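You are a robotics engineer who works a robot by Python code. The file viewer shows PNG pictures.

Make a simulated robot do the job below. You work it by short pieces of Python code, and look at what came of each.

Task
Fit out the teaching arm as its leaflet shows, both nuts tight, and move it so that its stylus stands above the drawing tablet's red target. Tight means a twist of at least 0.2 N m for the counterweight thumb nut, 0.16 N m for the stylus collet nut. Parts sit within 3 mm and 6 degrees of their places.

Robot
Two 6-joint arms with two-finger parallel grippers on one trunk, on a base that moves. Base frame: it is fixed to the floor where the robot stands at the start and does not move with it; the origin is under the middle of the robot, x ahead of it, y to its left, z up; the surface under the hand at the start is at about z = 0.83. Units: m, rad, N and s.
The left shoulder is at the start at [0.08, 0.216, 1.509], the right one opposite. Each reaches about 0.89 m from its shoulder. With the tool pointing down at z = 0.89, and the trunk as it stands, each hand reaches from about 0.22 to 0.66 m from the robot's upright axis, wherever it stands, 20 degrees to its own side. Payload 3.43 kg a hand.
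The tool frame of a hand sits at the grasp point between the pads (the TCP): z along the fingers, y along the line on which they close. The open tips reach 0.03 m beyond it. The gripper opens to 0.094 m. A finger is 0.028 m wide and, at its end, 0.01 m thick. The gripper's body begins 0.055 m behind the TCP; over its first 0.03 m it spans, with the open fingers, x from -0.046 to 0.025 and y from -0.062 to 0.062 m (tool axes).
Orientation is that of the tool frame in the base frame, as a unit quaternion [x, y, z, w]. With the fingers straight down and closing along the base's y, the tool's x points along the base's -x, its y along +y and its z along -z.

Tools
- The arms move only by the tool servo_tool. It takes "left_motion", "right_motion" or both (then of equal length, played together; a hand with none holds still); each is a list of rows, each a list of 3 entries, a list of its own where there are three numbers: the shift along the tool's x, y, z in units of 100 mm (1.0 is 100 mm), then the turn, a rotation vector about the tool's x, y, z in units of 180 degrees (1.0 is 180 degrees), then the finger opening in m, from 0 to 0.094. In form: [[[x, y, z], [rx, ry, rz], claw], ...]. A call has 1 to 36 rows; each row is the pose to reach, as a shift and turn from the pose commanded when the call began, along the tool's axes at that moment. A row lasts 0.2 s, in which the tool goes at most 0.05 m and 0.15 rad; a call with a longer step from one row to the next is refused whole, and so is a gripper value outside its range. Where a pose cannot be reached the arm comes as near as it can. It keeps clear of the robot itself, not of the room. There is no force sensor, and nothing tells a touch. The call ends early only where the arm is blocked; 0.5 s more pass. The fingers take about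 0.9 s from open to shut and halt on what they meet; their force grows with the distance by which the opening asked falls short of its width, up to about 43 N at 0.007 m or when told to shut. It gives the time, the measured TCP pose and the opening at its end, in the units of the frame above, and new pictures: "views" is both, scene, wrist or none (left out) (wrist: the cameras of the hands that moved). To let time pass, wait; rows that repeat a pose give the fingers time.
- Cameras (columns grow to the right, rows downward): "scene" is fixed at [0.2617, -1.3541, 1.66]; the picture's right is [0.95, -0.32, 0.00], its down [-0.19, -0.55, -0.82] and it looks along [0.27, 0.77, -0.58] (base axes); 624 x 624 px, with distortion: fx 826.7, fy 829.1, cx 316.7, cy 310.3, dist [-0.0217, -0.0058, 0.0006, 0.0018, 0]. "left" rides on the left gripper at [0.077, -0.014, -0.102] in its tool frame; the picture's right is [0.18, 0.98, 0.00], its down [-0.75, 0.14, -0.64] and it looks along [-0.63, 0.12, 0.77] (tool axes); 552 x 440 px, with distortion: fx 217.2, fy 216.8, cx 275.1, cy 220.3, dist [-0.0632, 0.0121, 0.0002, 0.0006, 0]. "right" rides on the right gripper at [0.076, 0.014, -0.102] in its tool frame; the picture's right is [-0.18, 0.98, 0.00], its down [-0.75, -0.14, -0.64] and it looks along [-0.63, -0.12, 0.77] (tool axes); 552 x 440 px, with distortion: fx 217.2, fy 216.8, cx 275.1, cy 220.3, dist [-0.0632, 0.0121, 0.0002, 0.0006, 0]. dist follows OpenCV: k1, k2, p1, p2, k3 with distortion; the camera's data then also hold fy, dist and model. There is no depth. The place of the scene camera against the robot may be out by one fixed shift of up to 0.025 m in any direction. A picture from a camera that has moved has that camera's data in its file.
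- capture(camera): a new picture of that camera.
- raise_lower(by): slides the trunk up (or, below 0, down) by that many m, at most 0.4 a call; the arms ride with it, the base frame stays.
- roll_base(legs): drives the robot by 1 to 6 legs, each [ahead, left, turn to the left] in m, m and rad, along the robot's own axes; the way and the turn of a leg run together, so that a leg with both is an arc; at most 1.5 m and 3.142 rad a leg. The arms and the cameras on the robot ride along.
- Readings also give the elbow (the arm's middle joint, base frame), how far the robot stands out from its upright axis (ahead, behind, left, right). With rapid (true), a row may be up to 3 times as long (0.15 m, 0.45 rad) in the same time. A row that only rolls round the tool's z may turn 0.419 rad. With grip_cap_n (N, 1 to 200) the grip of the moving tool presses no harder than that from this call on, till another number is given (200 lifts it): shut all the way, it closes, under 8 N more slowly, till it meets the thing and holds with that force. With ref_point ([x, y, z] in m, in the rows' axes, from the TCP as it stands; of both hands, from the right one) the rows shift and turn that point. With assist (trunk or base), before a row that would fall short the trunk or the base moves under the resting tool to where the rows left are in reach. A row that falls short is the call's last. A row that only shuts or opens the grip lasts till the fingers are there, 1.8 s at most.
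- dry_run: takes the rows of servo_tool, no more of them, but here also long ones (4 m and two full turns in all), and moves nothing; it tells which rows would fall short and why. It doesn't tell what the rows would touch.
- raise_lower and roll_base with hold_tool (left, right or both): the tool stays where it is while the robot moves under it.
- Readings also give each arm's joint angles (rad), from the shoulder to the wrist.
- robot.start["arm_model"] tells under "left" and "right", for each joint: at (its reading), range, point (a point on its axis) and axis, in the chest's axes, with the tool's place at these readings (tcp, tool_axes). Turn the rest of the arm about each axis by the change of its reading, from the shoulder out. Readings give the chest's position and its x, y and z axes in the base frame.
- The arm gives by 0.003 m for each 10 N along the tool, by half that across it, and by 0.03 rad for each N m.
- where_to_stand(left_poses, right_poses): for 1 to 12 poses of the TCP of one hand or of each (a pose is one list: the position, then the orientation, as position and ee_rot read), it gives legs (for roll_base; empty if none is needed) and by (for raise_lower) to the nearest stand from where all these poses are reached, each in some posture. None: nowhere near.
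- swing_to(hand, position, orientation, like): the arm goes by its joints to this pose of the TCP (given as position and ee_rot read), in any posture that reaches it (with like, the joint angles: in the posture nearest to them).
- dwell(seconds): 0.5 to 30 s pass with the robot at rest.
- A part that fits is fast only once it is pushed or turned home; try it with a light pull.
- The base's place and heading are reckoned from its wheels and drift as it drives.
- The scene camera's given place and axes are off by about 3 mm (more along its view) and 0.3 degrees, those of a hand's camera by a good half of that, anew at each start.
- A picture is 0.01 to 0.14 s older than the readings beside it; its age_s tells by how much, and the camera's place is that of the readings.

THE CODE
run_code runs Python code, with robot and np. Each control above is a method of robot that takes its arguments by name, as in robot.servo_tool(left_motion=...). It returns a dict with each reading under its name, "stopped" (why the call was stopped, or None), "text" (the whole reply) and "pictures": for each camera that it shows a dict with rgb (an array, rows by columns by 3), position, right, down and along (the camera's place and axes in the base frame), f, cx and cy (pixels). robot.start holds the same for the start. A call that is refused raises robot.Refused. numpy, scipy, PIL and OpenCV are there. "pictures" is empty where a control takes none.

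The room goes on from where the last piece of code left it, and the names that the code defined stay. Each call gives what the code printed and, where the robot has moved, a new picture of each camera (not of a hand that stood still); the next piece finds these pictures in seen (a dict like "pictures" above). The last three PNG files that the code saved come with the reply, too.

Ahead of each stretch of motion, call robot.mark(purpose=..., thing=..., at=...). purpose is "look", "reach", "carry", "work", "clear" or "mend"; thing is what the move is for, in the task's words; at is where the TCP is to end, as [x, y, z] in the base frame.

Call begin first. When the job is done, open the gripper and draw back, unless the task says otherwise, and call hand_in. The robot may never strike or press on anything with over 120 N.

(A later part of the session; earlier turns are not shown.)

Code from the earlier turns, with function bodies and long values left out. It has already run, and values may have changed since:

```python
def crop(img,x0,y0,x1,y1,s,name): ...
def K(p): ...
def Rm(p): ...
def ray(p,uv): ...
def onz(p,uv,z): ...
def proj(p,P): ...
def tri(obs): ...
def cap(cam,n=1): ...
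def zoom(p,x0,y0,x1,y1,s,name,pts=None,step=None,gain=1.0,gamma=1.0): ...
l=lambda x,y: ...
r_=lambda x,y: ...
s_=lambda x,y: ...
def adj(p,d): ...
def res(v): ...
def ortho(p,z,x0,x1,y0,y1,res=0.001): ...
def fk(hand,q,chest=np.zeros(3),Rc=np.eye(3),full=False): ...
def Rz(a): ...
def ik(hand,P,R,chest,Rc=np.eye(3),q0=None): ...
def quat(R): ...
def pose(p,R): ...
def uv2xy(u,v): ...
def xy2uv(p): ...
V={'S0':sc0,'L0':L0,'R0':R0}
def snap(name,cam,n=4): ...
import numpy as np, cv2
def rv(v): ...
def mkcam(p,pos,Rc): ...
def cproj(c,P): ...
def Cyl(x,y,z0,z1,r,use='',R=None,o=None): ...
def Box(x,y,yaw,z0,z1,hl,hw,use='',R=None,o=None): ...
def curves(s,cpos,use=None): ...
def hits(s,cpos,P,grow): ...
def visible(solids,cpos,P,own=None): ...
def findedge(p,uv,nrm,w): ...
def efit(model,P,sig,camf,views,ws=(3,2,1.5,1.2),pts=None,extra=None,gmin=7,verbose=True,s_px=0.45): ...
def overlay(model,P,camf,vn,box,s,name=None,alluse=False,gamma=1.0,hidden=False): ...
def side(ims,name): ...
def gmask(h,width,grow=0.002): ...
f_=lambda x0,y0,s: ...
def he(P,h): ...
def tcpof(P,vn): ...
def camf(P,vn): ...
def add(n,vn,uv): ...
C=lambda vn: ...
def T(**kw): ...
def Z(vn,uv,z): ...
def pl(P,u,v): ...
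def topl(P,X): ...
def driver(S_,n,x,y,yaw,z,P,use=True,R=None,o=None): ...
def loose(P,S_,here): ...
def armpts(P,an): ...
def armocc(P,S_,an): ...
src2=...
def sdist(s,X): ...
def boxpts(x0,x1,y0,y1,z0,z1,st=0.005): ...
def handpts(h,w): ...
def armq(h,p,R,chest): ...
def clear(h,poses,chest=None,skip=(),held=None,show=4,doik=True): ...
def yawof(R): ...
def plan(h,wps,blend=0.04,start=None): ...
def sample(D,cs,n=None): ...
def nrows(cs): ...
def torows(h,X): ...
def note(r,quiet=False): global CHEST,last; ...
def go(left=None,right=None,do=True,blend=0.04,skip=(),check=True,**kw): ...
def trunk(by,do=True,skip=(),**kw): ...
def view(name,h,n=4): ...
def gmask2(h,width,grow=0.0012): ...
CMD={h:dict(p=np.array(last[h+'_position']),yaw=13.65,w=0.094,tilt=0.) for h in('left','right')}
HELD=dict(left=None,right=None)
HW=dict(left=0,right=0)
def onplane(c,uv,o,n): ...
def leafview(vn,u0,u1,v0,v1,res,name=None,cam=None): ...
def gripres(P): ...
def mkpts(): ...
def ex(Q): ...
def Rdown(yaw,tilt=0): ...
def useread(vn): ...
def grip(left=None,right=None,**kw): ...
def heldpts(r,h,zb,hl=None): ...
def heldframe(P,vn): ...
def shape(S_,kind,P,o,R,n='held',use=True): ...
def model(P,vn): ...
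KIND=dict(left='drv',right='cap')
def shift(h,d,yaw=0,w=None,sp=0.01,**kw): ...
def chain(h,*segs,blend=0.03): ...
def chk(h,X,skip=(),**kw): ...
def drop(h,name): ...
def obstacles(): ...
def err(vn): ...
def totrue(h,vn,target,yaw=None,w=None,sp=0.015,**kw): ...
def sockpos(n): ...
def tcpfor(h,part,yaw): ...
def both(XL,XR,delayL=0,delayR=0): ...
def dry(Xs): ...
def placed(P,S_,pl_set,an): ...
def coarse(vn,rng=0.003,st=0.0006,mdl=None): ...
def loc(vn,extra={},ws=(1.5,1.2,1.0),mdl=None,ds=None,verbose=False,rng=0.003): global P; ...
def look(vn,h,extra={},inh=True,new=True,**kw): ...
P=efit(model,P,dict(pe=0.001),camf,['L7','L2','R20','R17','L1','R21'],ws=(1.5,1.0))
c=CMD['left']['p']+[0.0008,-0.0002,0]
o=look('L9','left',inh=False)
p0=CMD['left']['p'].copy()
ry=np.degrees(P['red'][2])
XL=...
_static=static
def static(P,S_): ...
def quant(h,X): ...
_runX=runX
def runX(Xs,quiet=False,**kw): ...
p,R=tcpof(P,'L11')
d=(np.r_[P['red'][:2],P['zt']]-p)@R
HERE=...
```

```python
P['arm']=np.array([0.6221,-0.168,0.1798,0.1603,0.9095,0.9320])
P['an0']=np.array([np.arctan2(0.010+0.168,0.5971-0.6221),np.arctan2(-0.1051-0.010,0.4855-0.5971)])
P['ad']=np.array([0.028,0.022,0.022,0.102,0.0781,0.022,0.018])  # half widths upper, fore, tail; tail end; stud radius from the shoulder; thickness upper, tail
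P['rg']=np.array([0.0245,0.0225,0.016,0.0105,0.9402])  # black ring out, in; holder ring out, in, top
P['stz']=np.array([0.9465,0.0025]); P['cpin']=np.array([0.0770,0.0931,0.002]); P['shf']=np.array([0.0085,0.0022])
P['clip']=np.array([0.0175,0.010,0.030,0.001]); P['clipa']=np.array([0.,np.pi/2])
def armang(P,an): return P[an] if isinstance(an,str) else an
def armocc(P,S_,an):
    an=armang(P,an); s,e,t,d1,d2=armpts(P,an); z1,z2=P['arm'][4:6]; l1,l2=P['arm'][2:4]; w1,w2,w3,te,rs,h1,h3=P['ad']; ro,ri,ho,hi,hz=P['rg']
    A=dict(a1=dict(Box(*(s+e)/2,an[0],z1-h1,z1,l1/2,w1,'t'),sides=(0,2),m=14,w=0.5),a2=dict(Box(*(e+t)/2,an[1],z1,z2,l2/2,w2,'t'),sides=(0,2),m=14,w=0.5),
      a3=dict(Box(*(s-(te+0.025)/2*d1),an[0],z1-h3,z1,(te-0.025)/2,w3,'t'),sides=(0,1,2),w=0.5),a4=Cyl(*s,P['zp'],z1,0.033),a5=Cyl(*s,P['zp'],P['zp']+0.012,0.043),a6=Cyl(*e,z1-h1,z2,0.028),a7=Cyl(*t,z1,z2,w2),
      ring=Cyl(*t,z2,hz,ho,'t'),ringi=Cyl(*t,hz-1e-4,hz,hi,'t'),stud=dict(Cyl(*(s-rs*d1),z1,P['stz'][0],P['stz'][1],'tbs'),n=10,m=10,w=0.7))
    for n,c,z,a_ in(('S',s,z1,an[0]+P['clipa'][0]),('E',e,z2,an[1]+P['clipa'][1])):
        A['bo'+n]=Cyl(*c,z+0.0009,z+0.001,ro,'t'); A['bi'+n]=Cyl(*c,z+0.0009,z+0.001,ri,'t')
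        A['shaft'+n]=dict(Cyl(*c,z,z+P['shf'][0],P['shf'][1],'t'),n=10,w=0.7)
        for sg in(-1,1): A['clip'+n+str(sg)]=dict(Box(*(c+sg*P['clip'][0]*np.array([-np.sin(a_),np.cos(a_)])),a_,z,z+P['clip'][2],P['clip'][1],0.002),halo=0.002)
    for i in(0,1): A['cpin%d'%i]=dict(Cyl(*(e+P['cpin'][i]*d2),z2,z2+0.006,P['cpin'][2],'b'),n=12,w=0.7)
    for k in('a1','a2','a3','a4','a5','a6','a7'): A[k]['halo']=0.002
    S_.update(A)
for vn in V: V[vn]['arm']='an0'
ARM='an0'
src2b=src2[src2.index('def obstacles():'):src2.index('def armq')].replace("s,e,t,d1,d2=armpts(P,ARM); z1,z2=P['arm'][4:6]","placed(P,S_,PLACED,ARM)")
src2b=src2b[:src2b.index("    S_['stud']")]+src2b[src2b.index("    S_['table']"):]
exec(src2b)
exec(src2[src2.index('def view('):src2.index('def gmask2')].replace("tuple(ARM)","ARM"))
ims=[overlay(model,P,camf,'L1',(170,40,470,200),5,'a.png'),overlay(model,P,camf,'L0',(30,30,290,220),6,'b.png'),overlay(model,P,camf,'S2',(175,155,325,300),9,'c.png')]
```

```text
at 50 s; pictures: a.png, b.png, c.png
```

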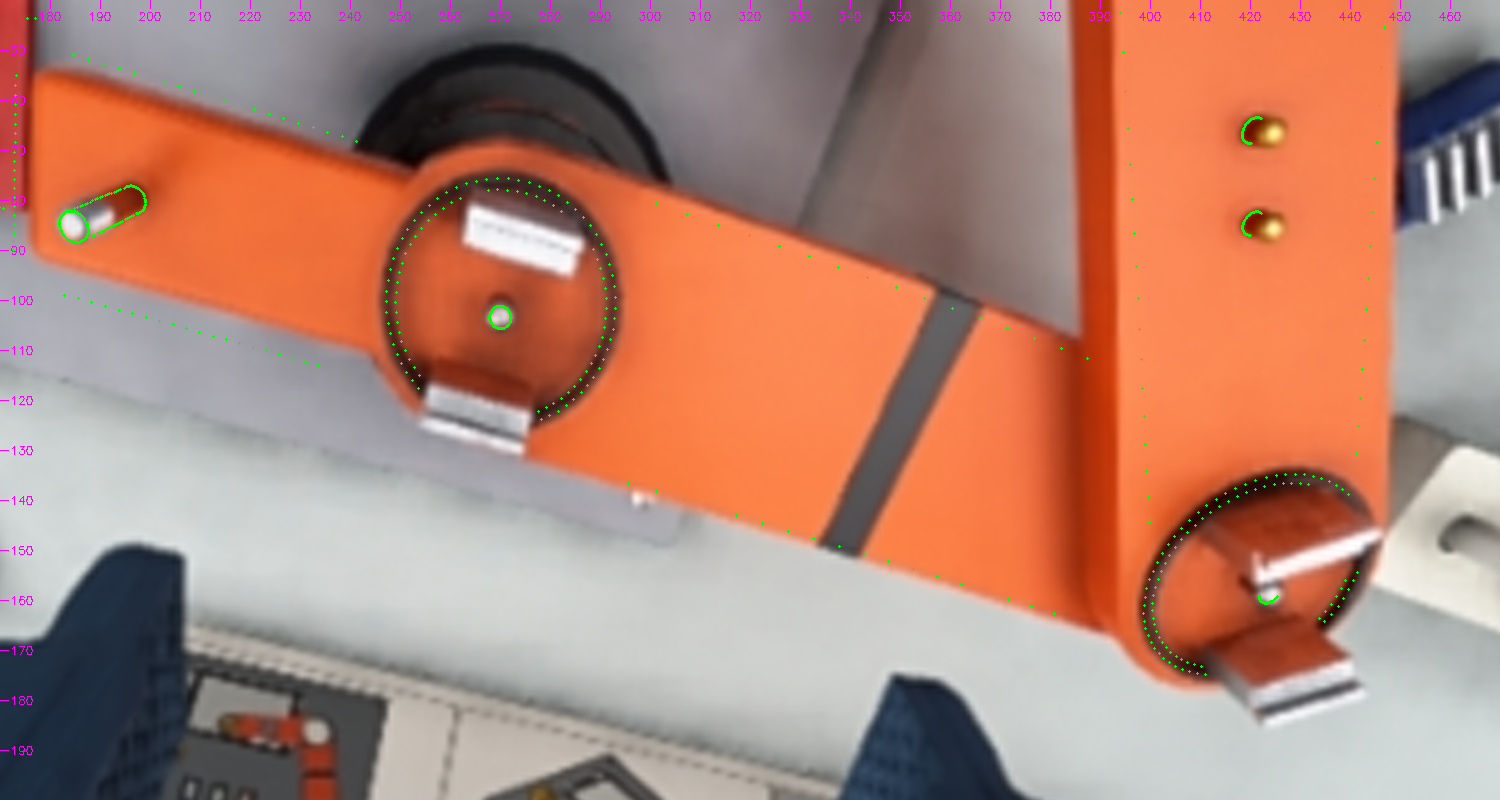

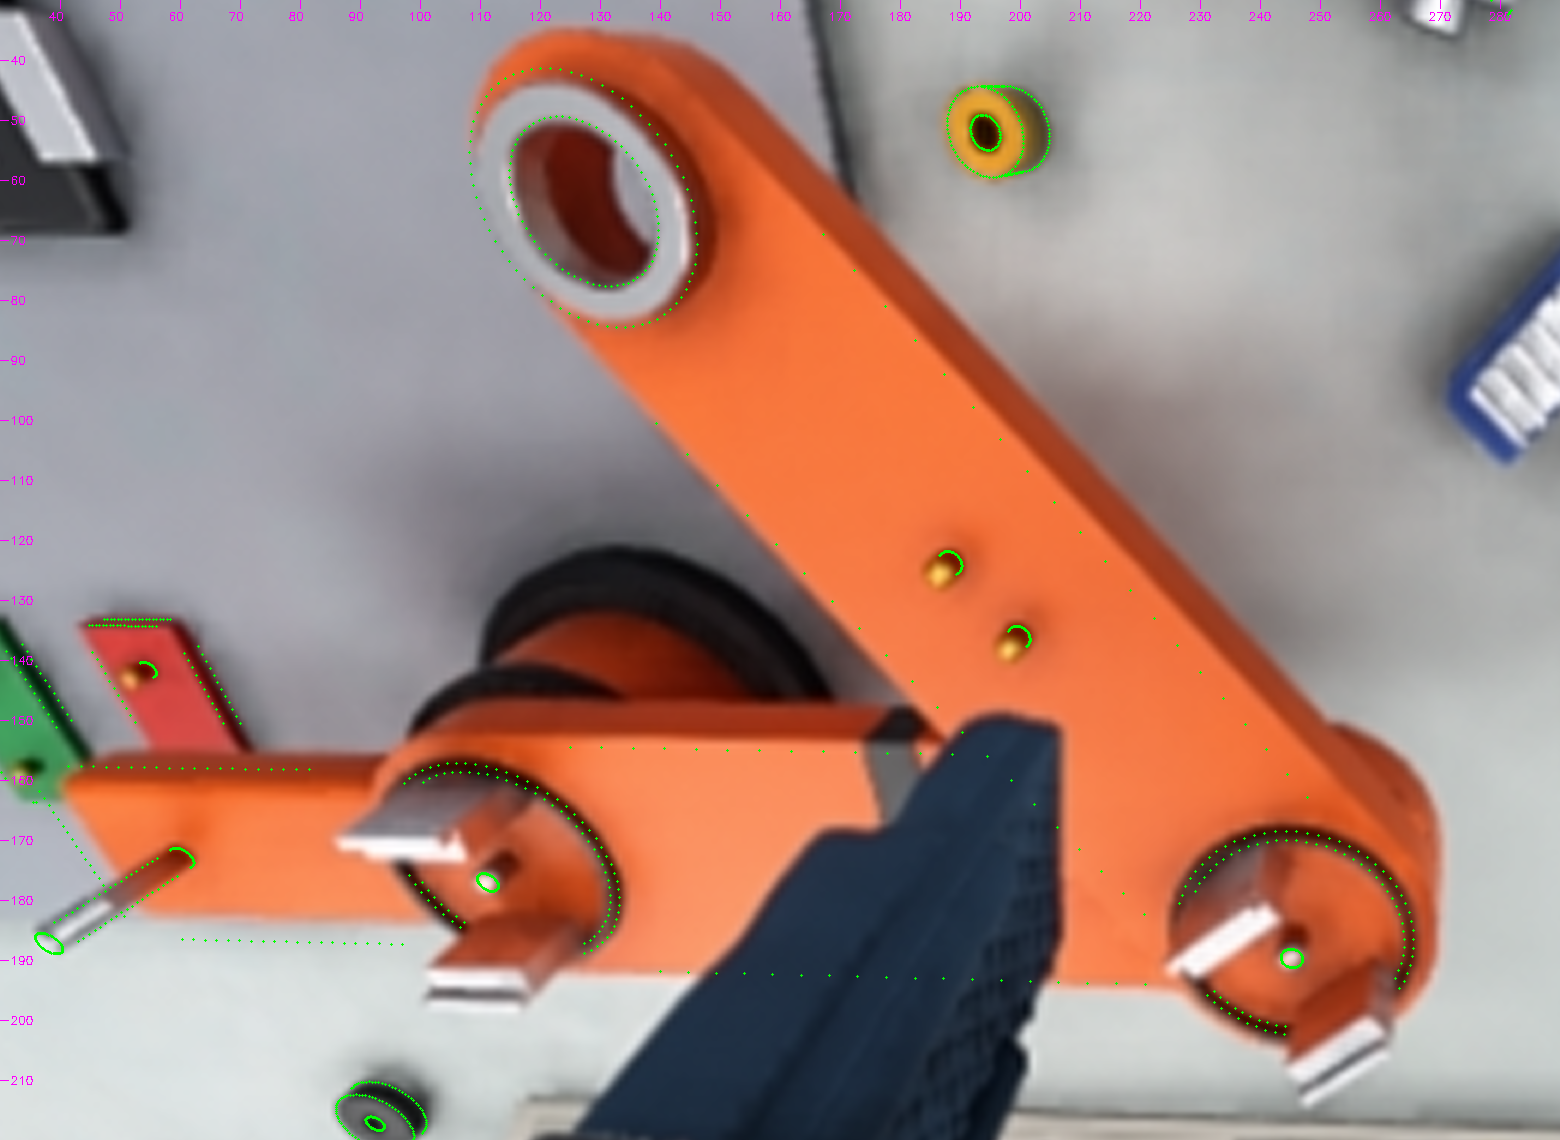

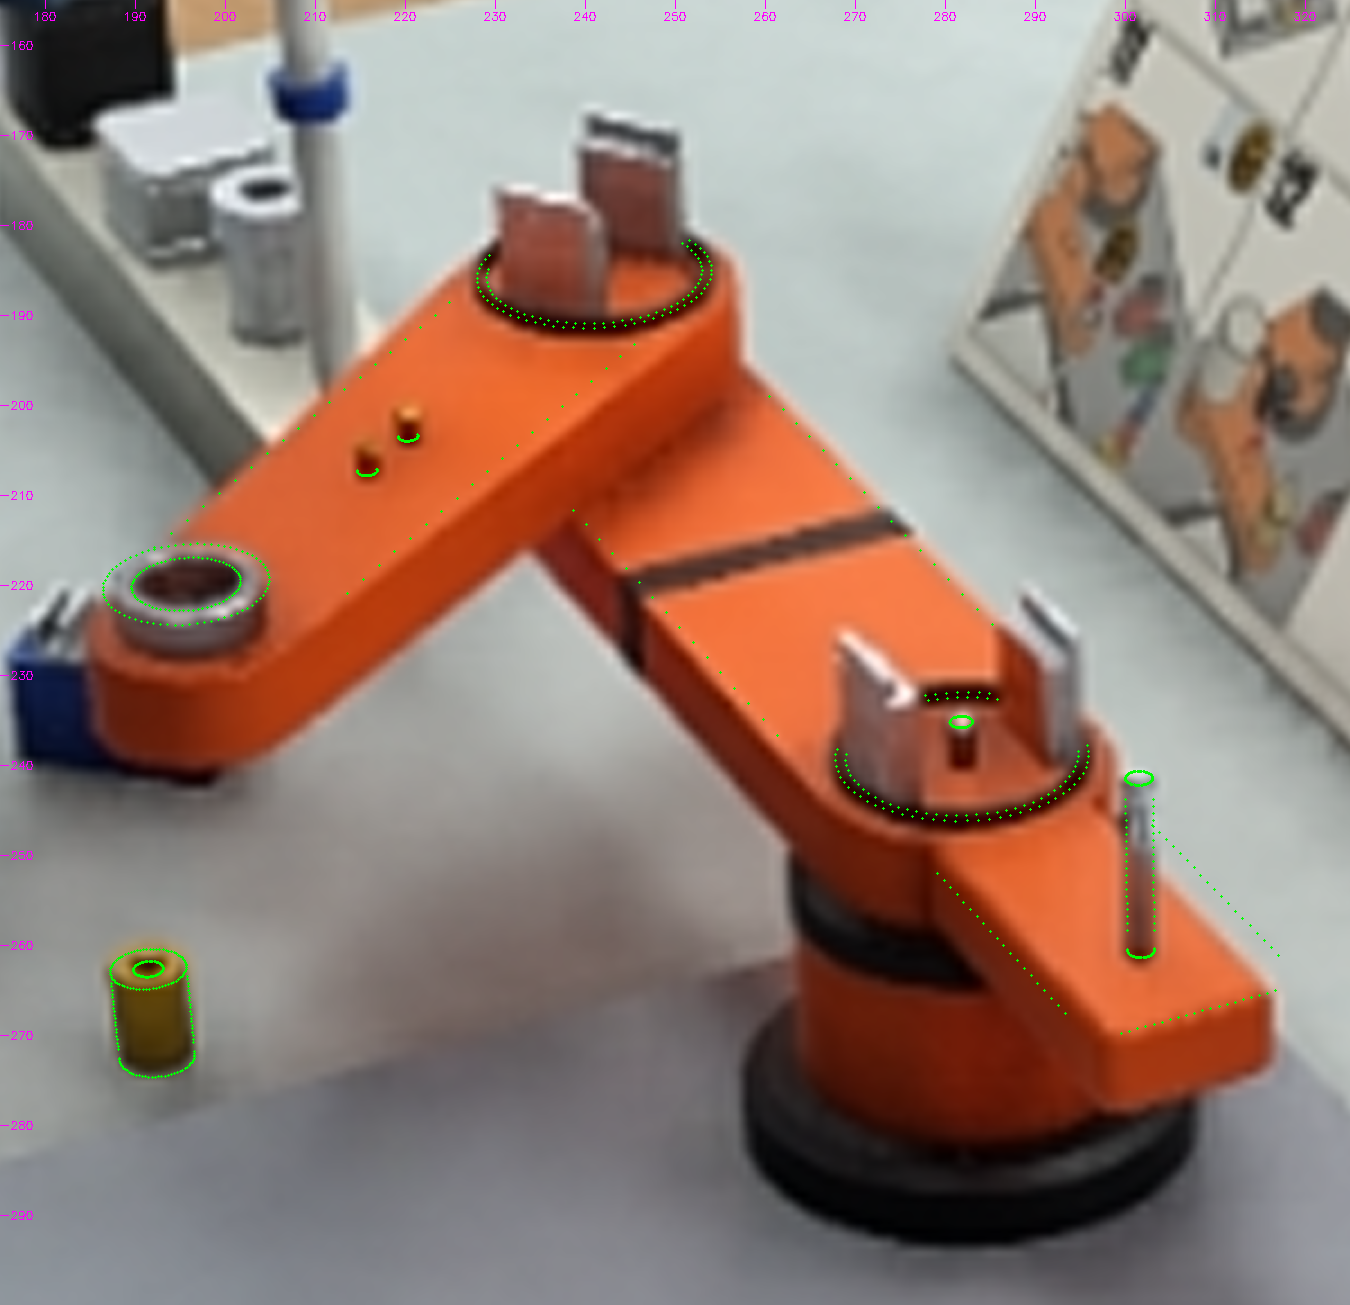

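```python
def Line(a,b,z,m=12,w=0.5):
    a,b=np.array(a),np.array(b); d=b-a
    return dict(Box(*(a+b)/2,np.arctan2(d[1],d[0]),z-1e-4,z,np.linalg.norm(d)/2,1e-6,'t'),sides=(0,),m=m,w=w)
P['ad']=np.array([0.030,0.028,0.028,0.021,0.017,0.098,0.0781,0.909]) # upper: at shoulder, elbow; fore: at elbow, end; tail half width, end, stud, tail top
P['rg']=np.array([0.0253,0.0225,0.0147,0.0102,0.9402,0.0015])
def armocc(P,S_,an):
    an=armang(P,an); s,e,t,d1,d2=armpts(P,an); z1,z2=P['arm'][4:6]; l1,l2=P['arm'][2:4]; ws_,we,wf,wt,w3,te,rs,z3=P['ad']; ro,ri,ho,hi,hz,bh=P['rg']
    n1=np.array([-d1[1],d1[0]]); n2=np.array([-d2[1],d2[0]])
    A=dict(a1=Box(*(s+e)/2,an[0],z1-0.022,z1,l1/2,min(ws_,we)-0.0002),a2=Box(*(e+t)/2,an[1],z1,z2,l2/2,wt-0.0002),a2b=Box(*(e+d2*0.04),an[1],z1,z2,0.04,(wf+wt)/2-0.0002),
      a3=dict(Box(*(s-(te+0.025)/2*d1),an[0],z3-0.016,z3,(te-0.025)/2,w3,'t'),sides=(0,1,2),w=0.4),a4=Cyl(*s,P['zp'],z1,0.032),a5=Cyl(*s,P['zp'],P['zp']+0.010,0.043),a6=Cyl(*e,z1-0.022,z2,wf),a7=Cyl(*t,z1,z2,wt),
      ring=Cyl(*t,z2,hz,ho,'tb'),ringi=Cyl(*t,hz-1e-4,hz,hi,'t'),stud=dict(Cyl(*(s-rs*d1),z3,P['stz'][0],P['stz'][1],'tbs'),n=10,m=10,w=0.7))
    for sg in(-1,1):
        A['l1%d'%sg]=Line(s+sg*ws_*n1,e+sg*we*n1,z1); A['l2%d'%sg]=Line(e+sg*wf*n2,t+sg*wt*n2,z2)
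    for n,c,z,a_ in(('S',s,z1,an[0]+P['clipa'][0]),('E',e,z2,an[1]+P['clipa'][1])):
        A['bo'+n]=Cyl(*c,z+bh-1e-4,z+bh,ro,'t'); A['bi'+n]=Cyl(*c,z+bh-1e-4,z+bh,ri,'t')
        A['shaft'+n]=dict(Cyl(*c,z,z+P['shf'][0],P['shf'][1],'t'),n=10,w=0.7)
        for sg in(-1,1): A['clip'+n+str(sg)]=dict(Box(*(c+sg*P['clip'][0]*np.array([-np.sin(a_),np.cos(a_)])),a_,z,z+P['clip'][2],P['clip'][1],0.002),halo=0.002)
    for i in(0,1): A['cpin%d'%i]=dict(Cyl(*(e+P['cpin'][i]*d2),z2,z2+0.006,P['cpin'][2],'b'),n=12,w=0.7)
    for k in('a1','a2','a3','a4','a5','a6','a7'): A[k]['halo']=0.002
    S_.update(A)
P=efit(model,P,dict(arm=0.001,an0=0.005,ad=0.0015,rg=0.0008,stz=0.0007,cpin=0.0005,shf=0.0007),camf,['L0','L1','L2','R0','S2'],ws=(2,1.5,1.0))
overlay(model,P,camf,'L1',(170,40,470,200),5,'a.png');overlay(model,P,camf,'L0',(30,30,290,220),6,'b.png')
HELD['left']=heldpts(0.01,0.036,0.0401,0.023); HW['left']=0.02
t=tcpfor('left',np.r_[sockpos('red'),0.848],8.0)-[0.0003,0.0003,0.001]
p0=CMD['left']['p']
XL=chain('left',[([*p0[:2],0.905],78,0,0.025),([0.39,-0.20,0.912],55,0,0.045),([0.53,-0.325,0.912],12,0,0.045),([t[0]-0.004,t[1]-0.0005,0.912],8,0,0.035),(t,8,0,0.012)],blend=[0.025,0.06,0.05,0.015])
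chk('left',XL,show=8); clear('left',[(t-[0,0,0.017],Rdown(8),0.028)],show=6,skip=('pred',))
```

```text
{'L0': (789, 0.15), 'L1': (590, 0.14), 'L2': (512, 0.15), 'R0': (485, 0.15), 'S2': (1407, 0.16)}
  arm [ 0.6218 -0.1682  0.18    0.1598  0.9088  0.9314] +- [0.05 0.06 0.1  0.1  0.17 0.12]
  an0 [ 1.7101 -2.3388] +- [0.46 0.58]
  ad [0.0301 0.0296 0.0299 0.0211 0.017  0.0991 0.0785 0.9079] +- [0.38 0.49 0.33 0.29 0.19 0.32 0.17 0.29]
  rg [0.0258 0.0224 0.0148 0.0103 0.9407 0.0018] +- [0.05 0.06 0.05 0.05 0.09 0.15]
  stz [0.9474 0.0027] +- [0.3  0.08]
  cpin [0.077  0.0929 0.0021] +- [0.22 0.2  0.12]
  shf [0.0095 0.002 ] +- [0.26 0.12]
left clear(mm): [('held', 'table', np.float64(5.7), 0), ('held', 'srp1', np.float64(8.5), 16), ('held', 'srp0', np.float64(8.5), 16), ('body', 'stud', np.float64(9.3), 15), ('finger', 'a3', np.float64(13.2), 14), ('held', 'sr', np.float64(14.5), 16), ('finger', 'table', np.float64(15.8), 0), ('finger', 'pgreenf1', np.float64(17.2), 16)]
left clear(mm): [('finger', 'sr', np.float64(7.6), 0), ('finger', 'pgreen', np.float64(8.5), 0), ('finger', 'a3', np.float64(9.2), 0), ('body', 'stud', np.float64(9.4), 0), ('finger', 'pgreenf1', np.float64(9.6), 0), ('finger', 'pgreenf3', np.float64(9.6), 0)]
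at 50 s; pictures: a.png, b.png
```

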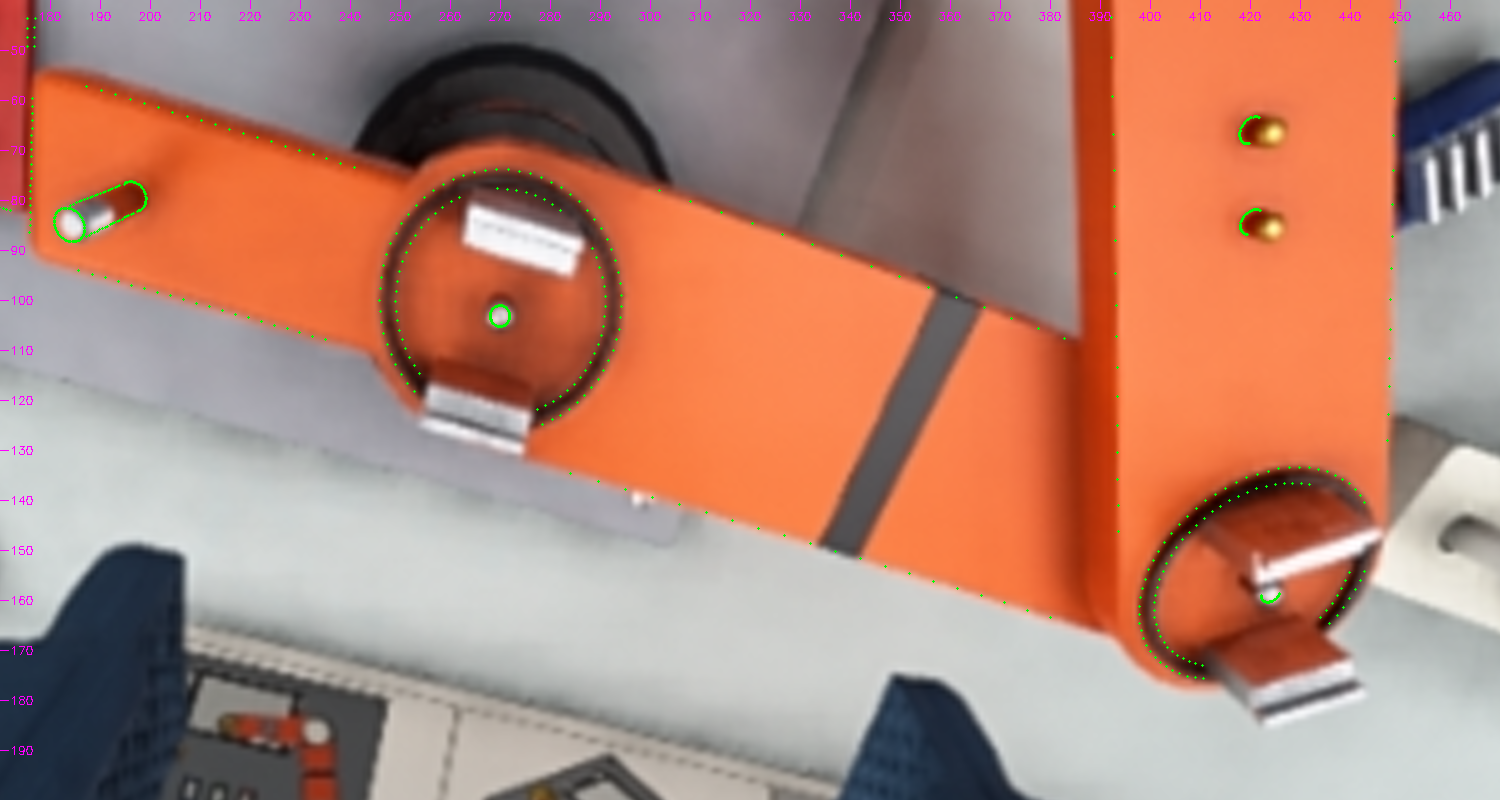

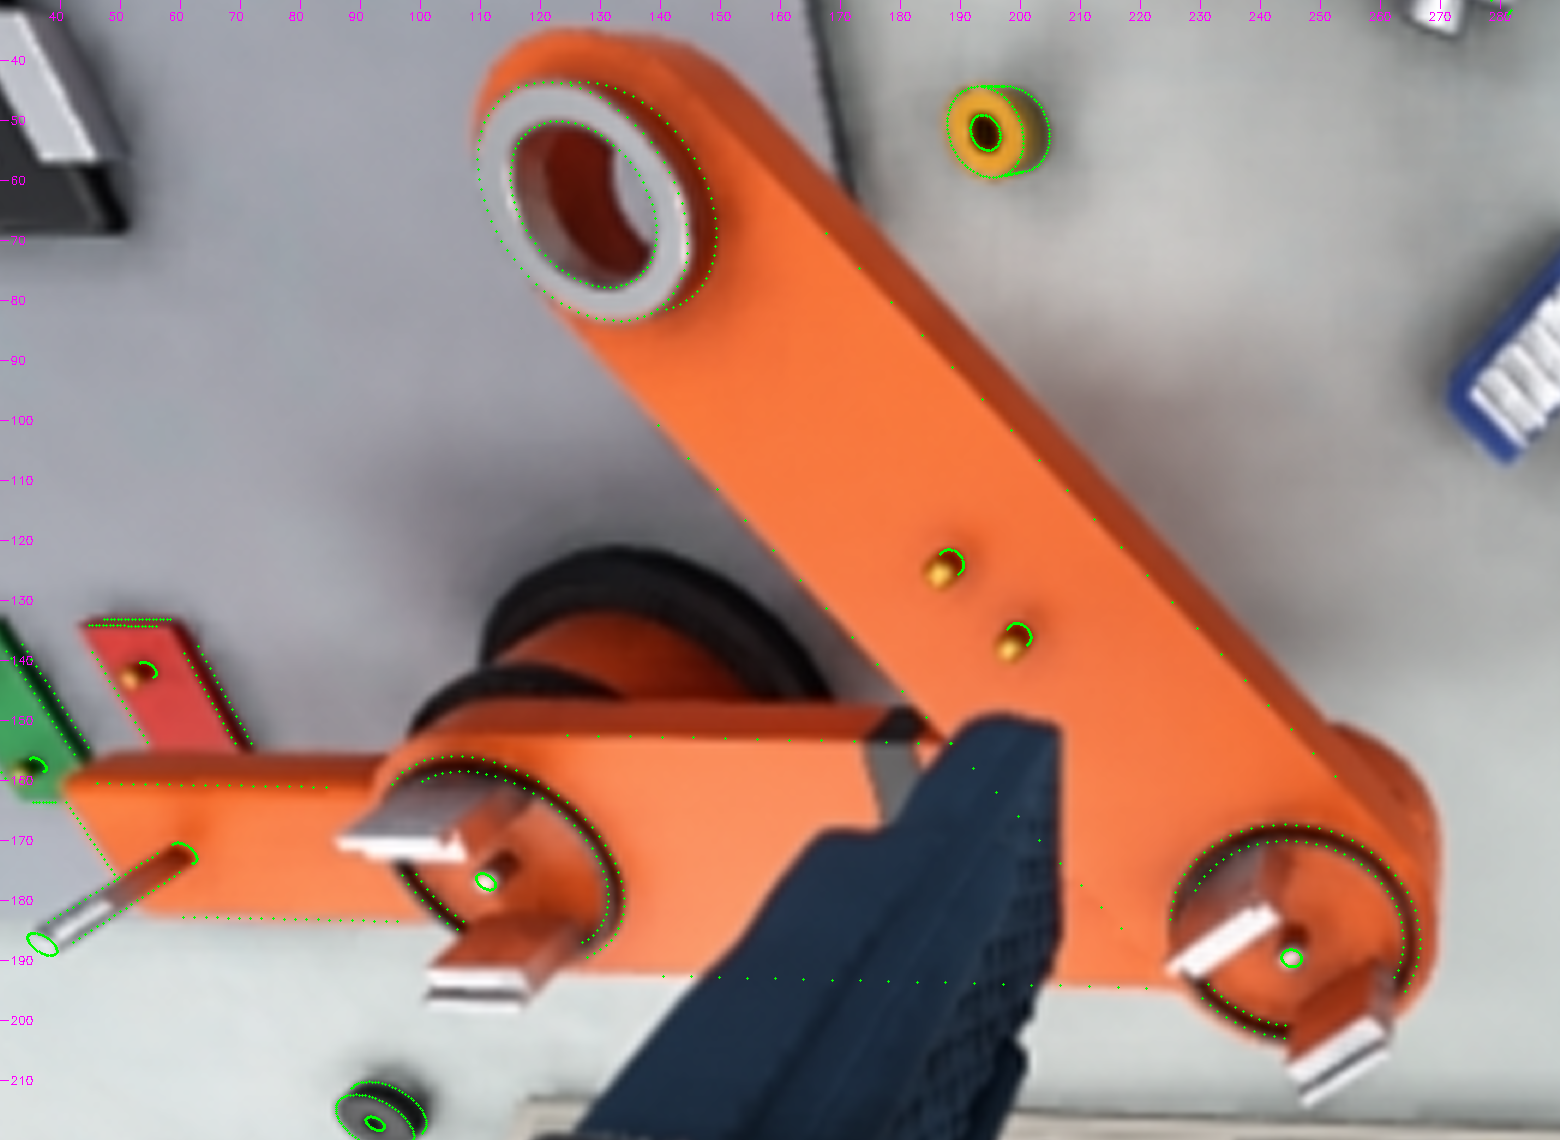

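```python
ch=mkcam(V['L0'],*he(P,'left'))
hwid=[onplane(ch,np.array(uv,float),np.array([0.024,0,0]),np.array([1.,0,0])) for uv in((448,313),(440,322),(462,345),(490,400),(108,281),(113,296),(60,365))]
print(np.round(hwid,4))
if max(abs(q[1]) for q in hwid)<0.054:
    robot.mark(purpose='carry',thing='red driver',at=[0.641,-0.307,0.873])
    runX({'left':XL})
    o=look('L13','left'); print('err',(o[:2]-sockpos('red'))*1000)
    overlay(model,P,camf,'L13',(120,60,552,300),3.7,'a.png')
```

```text
[[ 0.024   0.0459 -0.0731]
 [ 0.024   0.0412 -0.0761]
 [ 0.024   0.0442 -0.0821]
 [ 0.024   0.0429 -0.0937]
 [ 0.024  -0.0465 -0.0732]
 [ 0.024  -0.0434 -0.0768]
 [ 0.024  -0.0453 -0.0911]]
t 53.5 stopped None trunk 0.115
L cmd [ 0.6404 -0.3073  0.8871] yaw 8.0 | meas-cmd mm [ 0.9 -1.2  3.6] mrad [-0.3  4.   0.4] w 0.0196
R cmd [ 0.6759 -0.6013  0.895 ] yaw 8.0 | meas-cmd mm [ 1.9 -4.  -0.8] mrad [-4.1  1.7  0.4] w 0.0593
L13 true [ 0.6402 -0.3076  0.8892] true-cmd [-0.1 -0.3  2.1] [ 5.1 -0.7  0.5] true-read [-1.1  0.9 -1.   5.4 -4.7  0. ] {'in_left': array([-0.0006, -0.    ,  0.0401,  0.    ,  0.    ,  0.    ])} n 360
  held part at [ 0.6409 -0.3073  0.8491] yaw 8.03
err [-0.5043 -0.4357]
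at 54 s; pictures: scene, left, a.png
```

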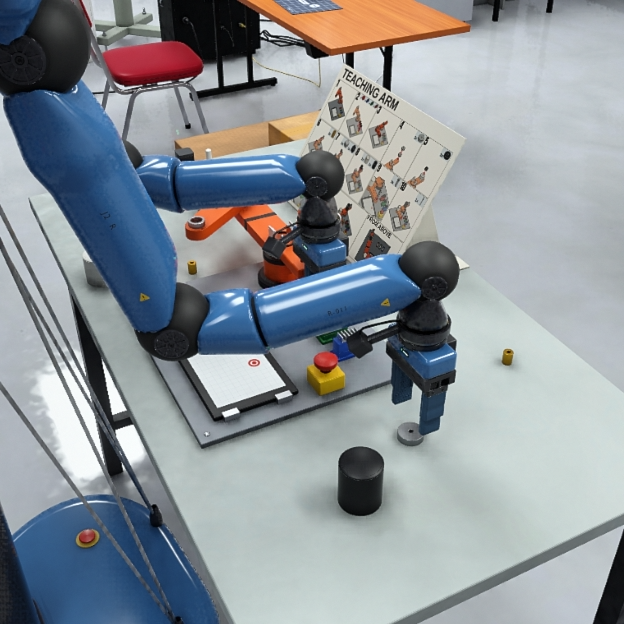

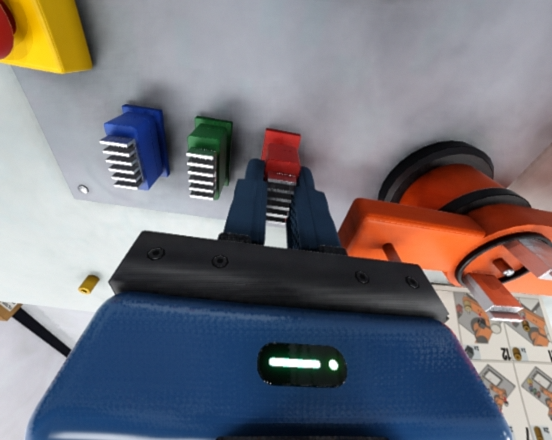

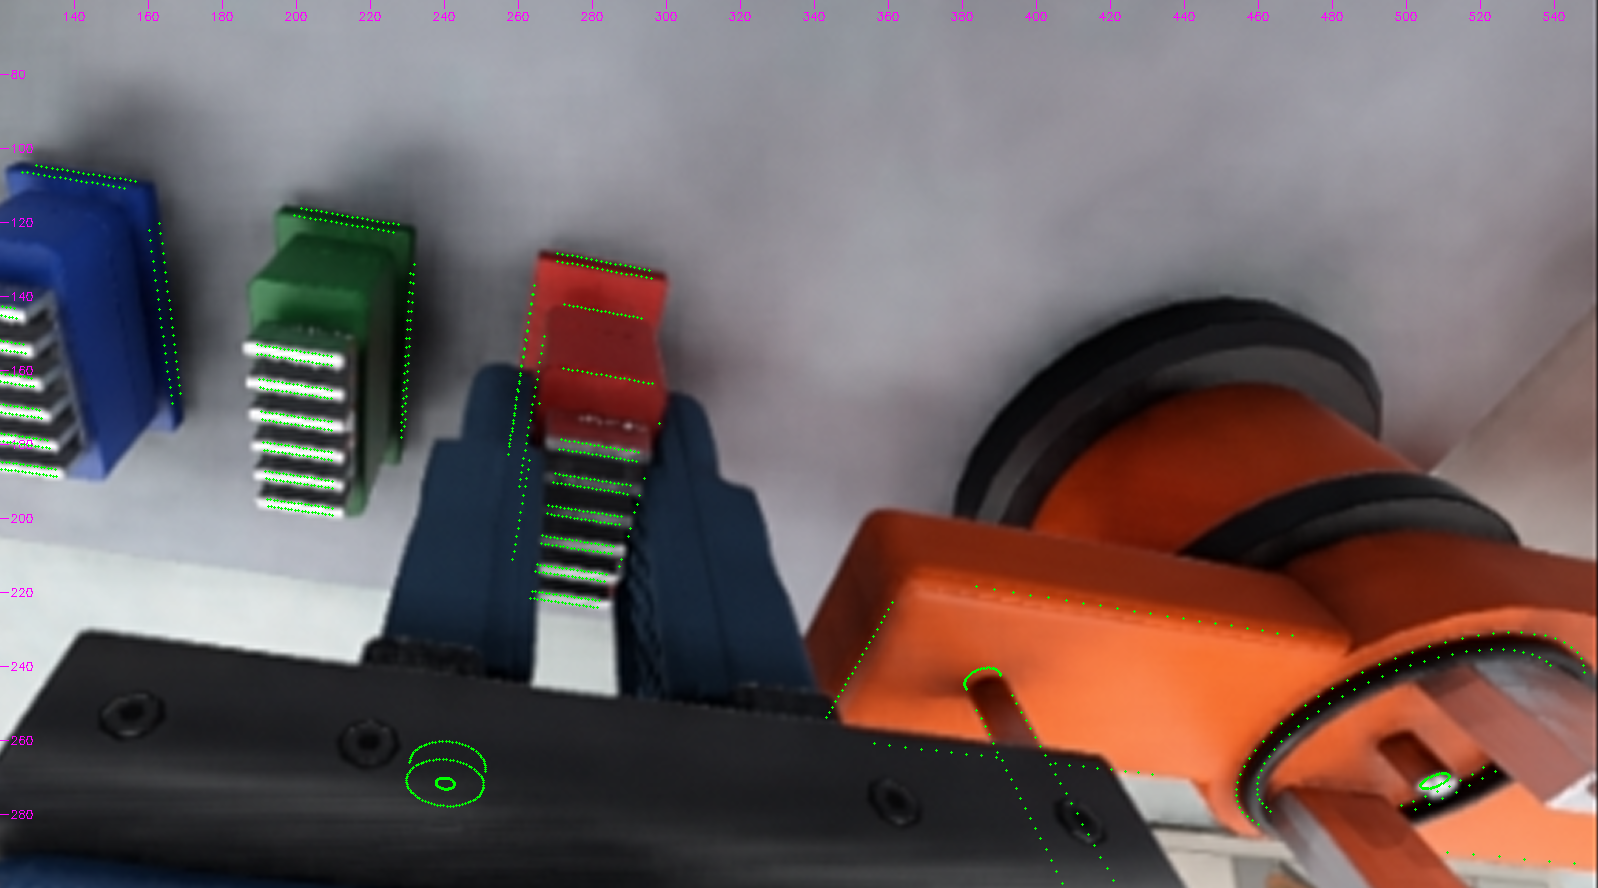

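```python
def only(*pre):
    def m(P,vn):
        S_=model(P,vn)
        for n,s in S_.items():
            if not n.startswith(pre+('held',)): s['use']=''
        return S_
    return m
msock=only('sr','sg','sb','pgreen','pblue','yb','pcap')
o=look('L13','left',new=False,mdl=msock); print('err',(o[:2]-sockpos('red'))*1000)
tgt=np.r_[sockpos('red')+[0.0002,0],0.8408]
shift('left',(tgt-o)*[0.8,0.8,1],sp=0.006)
o=look('L14','left',inh=False,mdl=msock); print('err',(o-tgt)*1000)
```

```text
L13 true [ 0.6405 -0.3076  0.8889] true-cmd [ 0.1 -0.3  1.8] [ 3.1  0.9 -1. ] true-read [-0.8  0.9 -1.3  3.4 -3.1 -1.4] {'in_left': array([-0.0006, -0.    ,  0.0401,  0.    ,  0.    ,  0.    ])} n 300
  held part at [ 0.641  -0.3074  0.8488] yaw 7.94
err [-0.3052 -0.4826]
t 54.4 stopped None trunk 0.115
L cmd [ 0.6408 -0.3069  0.8791] yaw 8.0 | meas-cmd mm [-0.6  0.9  3. ] mrad [-2.1  1.9  0.4] w 0.0196
R cmd [ 0.6759 -0.6013  0.895 ] yaw 8.0 | meas-cmd mm [ 1.9 -4.1 -0.8] mrad [-4.1  1.7  0.4] w 0.0593
L14 true [ 0.6403 -0.3072  0.8802] true-cmd [-0.5 -0.3  1.1] [ 0.3 -0.8 -1.2] true-read [ 0.1 -1.2 -1.4  2.4 -2.7 -1.6] {} n 287
  held part at [ 0.6409 -0.3071  0.8401] yaw 7.93
err [-0.6473 -0.2234 -0.7044]
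at 54 s; pictures: scene, left
```

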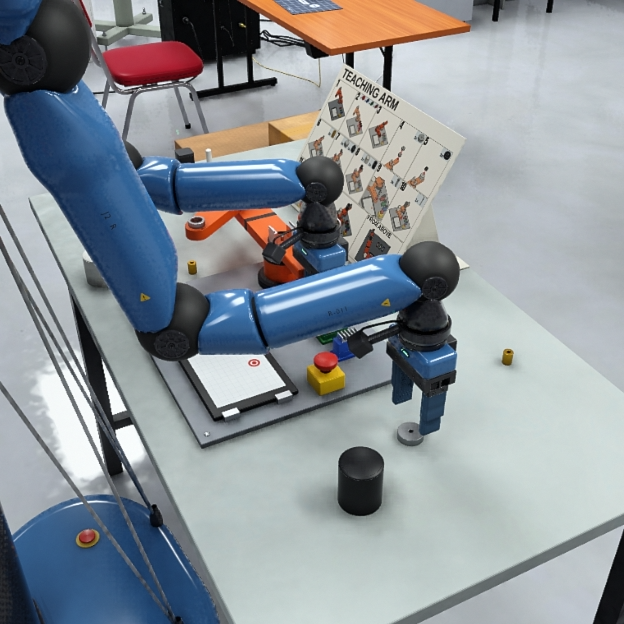

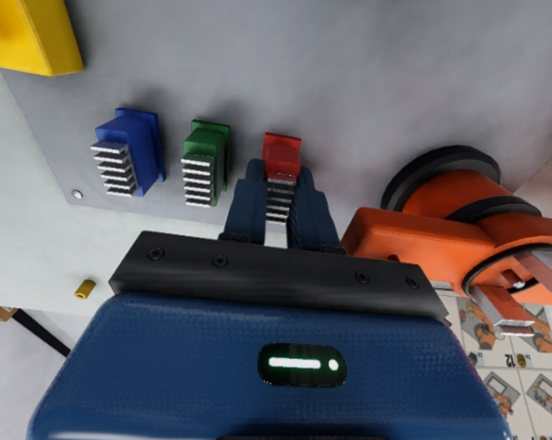

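```python
robot.mark(purpose='work',thing='red driver',at=[0.641,-0.307,0.872])
c=CMD['left']['p']+[0.0006,0.0002,0]
go(left=[(c+[0,0,-0.001],8.0,0,0.002),(c+[0,0,-0.0135],8.0,0,0.003)],check=False,blend=0.0005)
o=look('L15','left',inh=False,mdl=msock); print('err',(o-np.r_[sockpos('red'),P['zs']])*1000)
overlay(model,P,camf,'L15',(120,90,360,250),6,'a.png');
```

```text
t 56.0 stopped None trunk 0.115
L cmd [ 0.6414 -0.3067  0.8656] yaw 8.0 | meas-cmd mm [-0.3 -1.5  7.9] mrad [-0.1  2.   0.4] w 0.0196
R cmd [ 0.6759 -0.6013  0.895 ] yaw 8.0 | meas-cmd mm [ 1.2 -4.   0.4] mrad [-4.  -0.3  0.4] w 0.0593
L15 true [ 0.6414 -0.3074  0.8719] true-cmd [-0.  -0.7  6.3] [ 2.5 -0.9 -0.9] true-read [ 0.3  0.8 -1.1  2.6 -2.8 -1.4] {} n 274
  held part at [ 0.642  -0.3073  0.8318] yaw 7.95
err [ 0.6478 -0.3664 -0.7035]
at 56 s; pictures: scene, left, a.png
```

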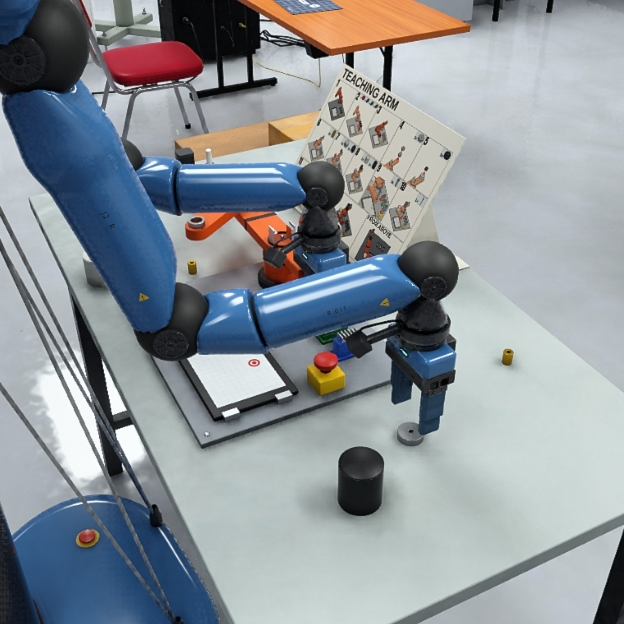

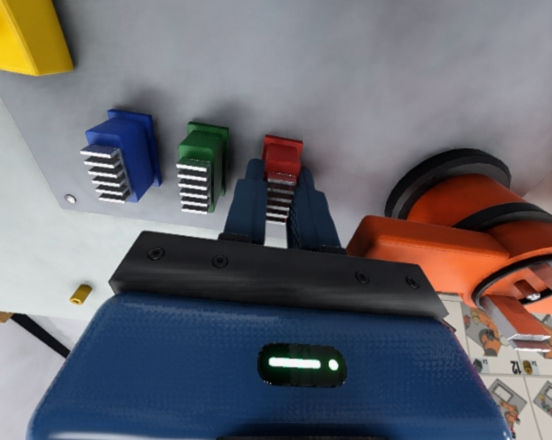

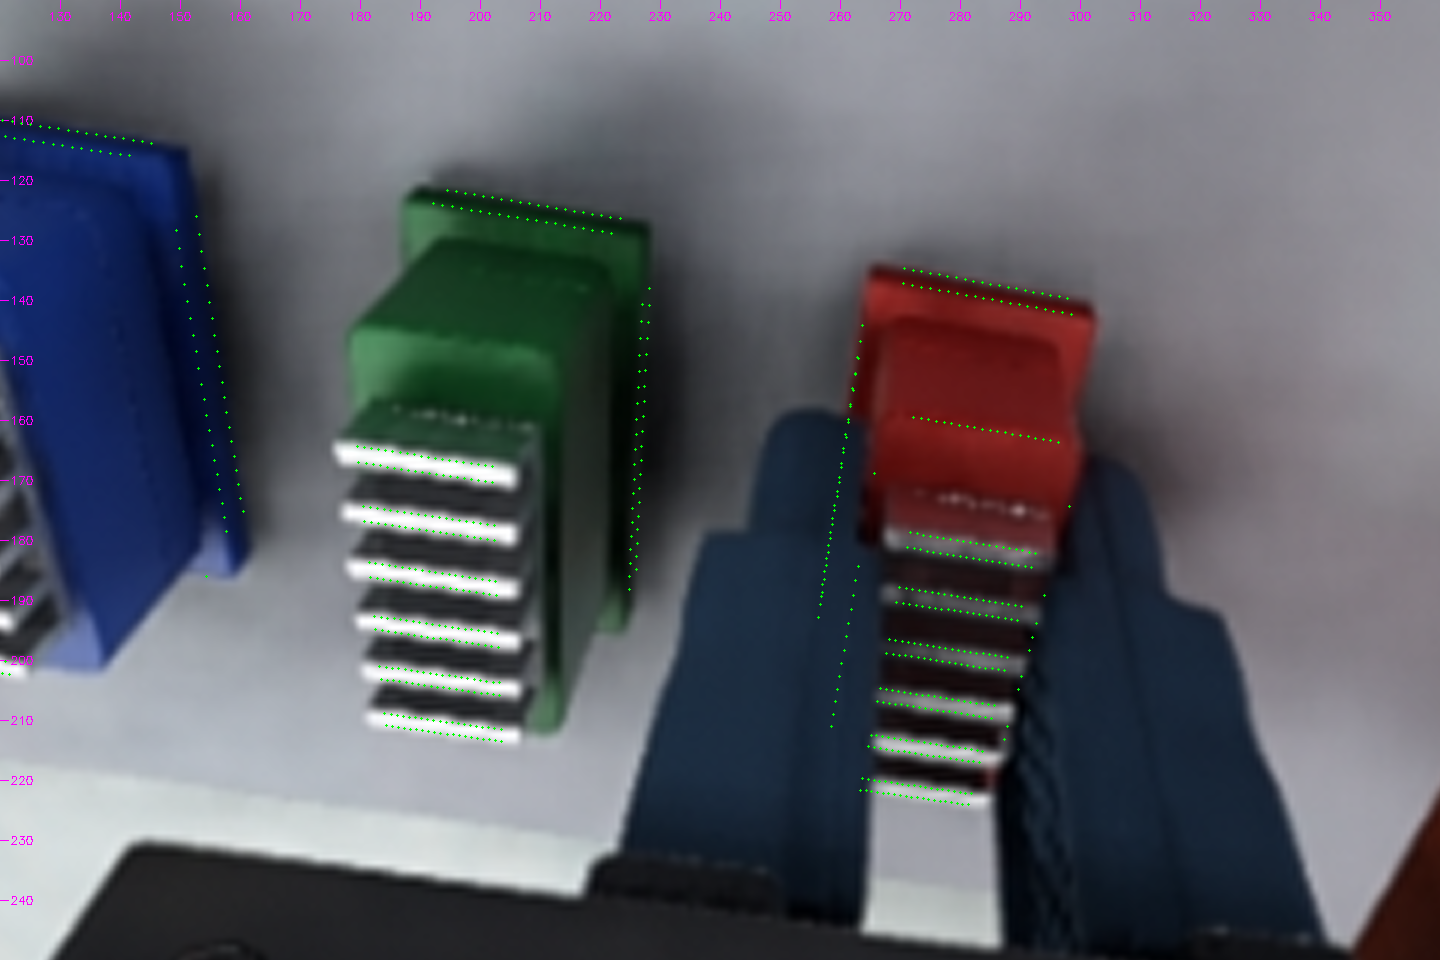

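```python
dz=0.0006; P['zt']=P['zt']+dz
P['disc'][1]-=dz; P['coup'][1]-=dz; P['tn'][1:3]-=dz
for k in('wcov','bcov','nut'): P[k][3]-=dz
P['camb'][5]-=dz
print(P['zt'],P['disc'],P['coup'],P['tn'])
p0=CMD['left']['p'].copy(); p0[2]=0.871
robot.mark(purpose='clear',thing='red driver',at=[0.641,-0.307,0.957])
runX({'left':chain('left',[(p0,8,0,0.01)],0.029)},quiet=True); drop('left','red')
look('R22','right',dict(discR=0.002))
robot.mark(purpose='reach',thing='counterweight',at=[0.676,-0.601,0.85])
totrue('right','R22',np.r_[P['discR'],0.8505]+[0.0005,-0.001,0],w=0.055,sp=0.012)
look('R23','right',dict(discR=0.001,disc=0.0005))
p,R=tcpof(P,'R23'); d=(np.r_[P['discR'],P['zt']]-p)@R; print('in tool',d)
overlay(model,P,camf,'R23',(200,120,350,240),8,'a.png');
```

```text
0.8173859249276598 [0.0186 0.0108 0.0031] [0.0077 0.0205 0.003 ] [0.0127 0.0055 0.0128 0.003 ]
R22 true [ 0.6776 -0.605   0.8931] true-cmd [ 1.8 -3.7 -1.9] [-2.6  0.8 -1.4] true-read [-0.4  0.9 -0.1  1.5 -1.  -1.8] {'discR': array([ 0.6757, -0.601 ])} n 196
right clear(mm): [('finger', 'table', np.float64(5.0), 5), ('finger', 'discR', np.float64(6.0), 5), ('finger', 'discRh', np.float64(21.6), 5), ('cam', 'bcov', np.float64(60.7), 5)]
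rows 6 hands apart 0.293
t 58.5 stopped None trunk 0.115
L cmd [ 0.6414 -0.3067  0.871 ] yaw 8.0 | meas-cmd mm [-0.2 -0.5  2.6] mrad [-0.3  4.   0.4] w 0.0294
R cmd [ 0.6744 -0.5983  0.8524] yaw 8.0 | meas-cmd mm [ 2.8 -1.4  0.6] mrad [-4.1  1.7  0.4] w 0.0551
R23 true [ 0.676  -0.5997  0.8513] true-cmd [ 1.6 -1.4 -1. ] [-1.8  0.2 -1.1] true-read [-1.2 -0.  -0.3  2.4 -1.5 -1.5] {'discR': array([ 0.6756, -0.6014]), 'disc': array([0.0187, 0.0115, 0.0034])} n 90
in tool [ 0.0006 -0.0015  0.034 ]
at 59 s; pictures: scene, right, left, a.png
```

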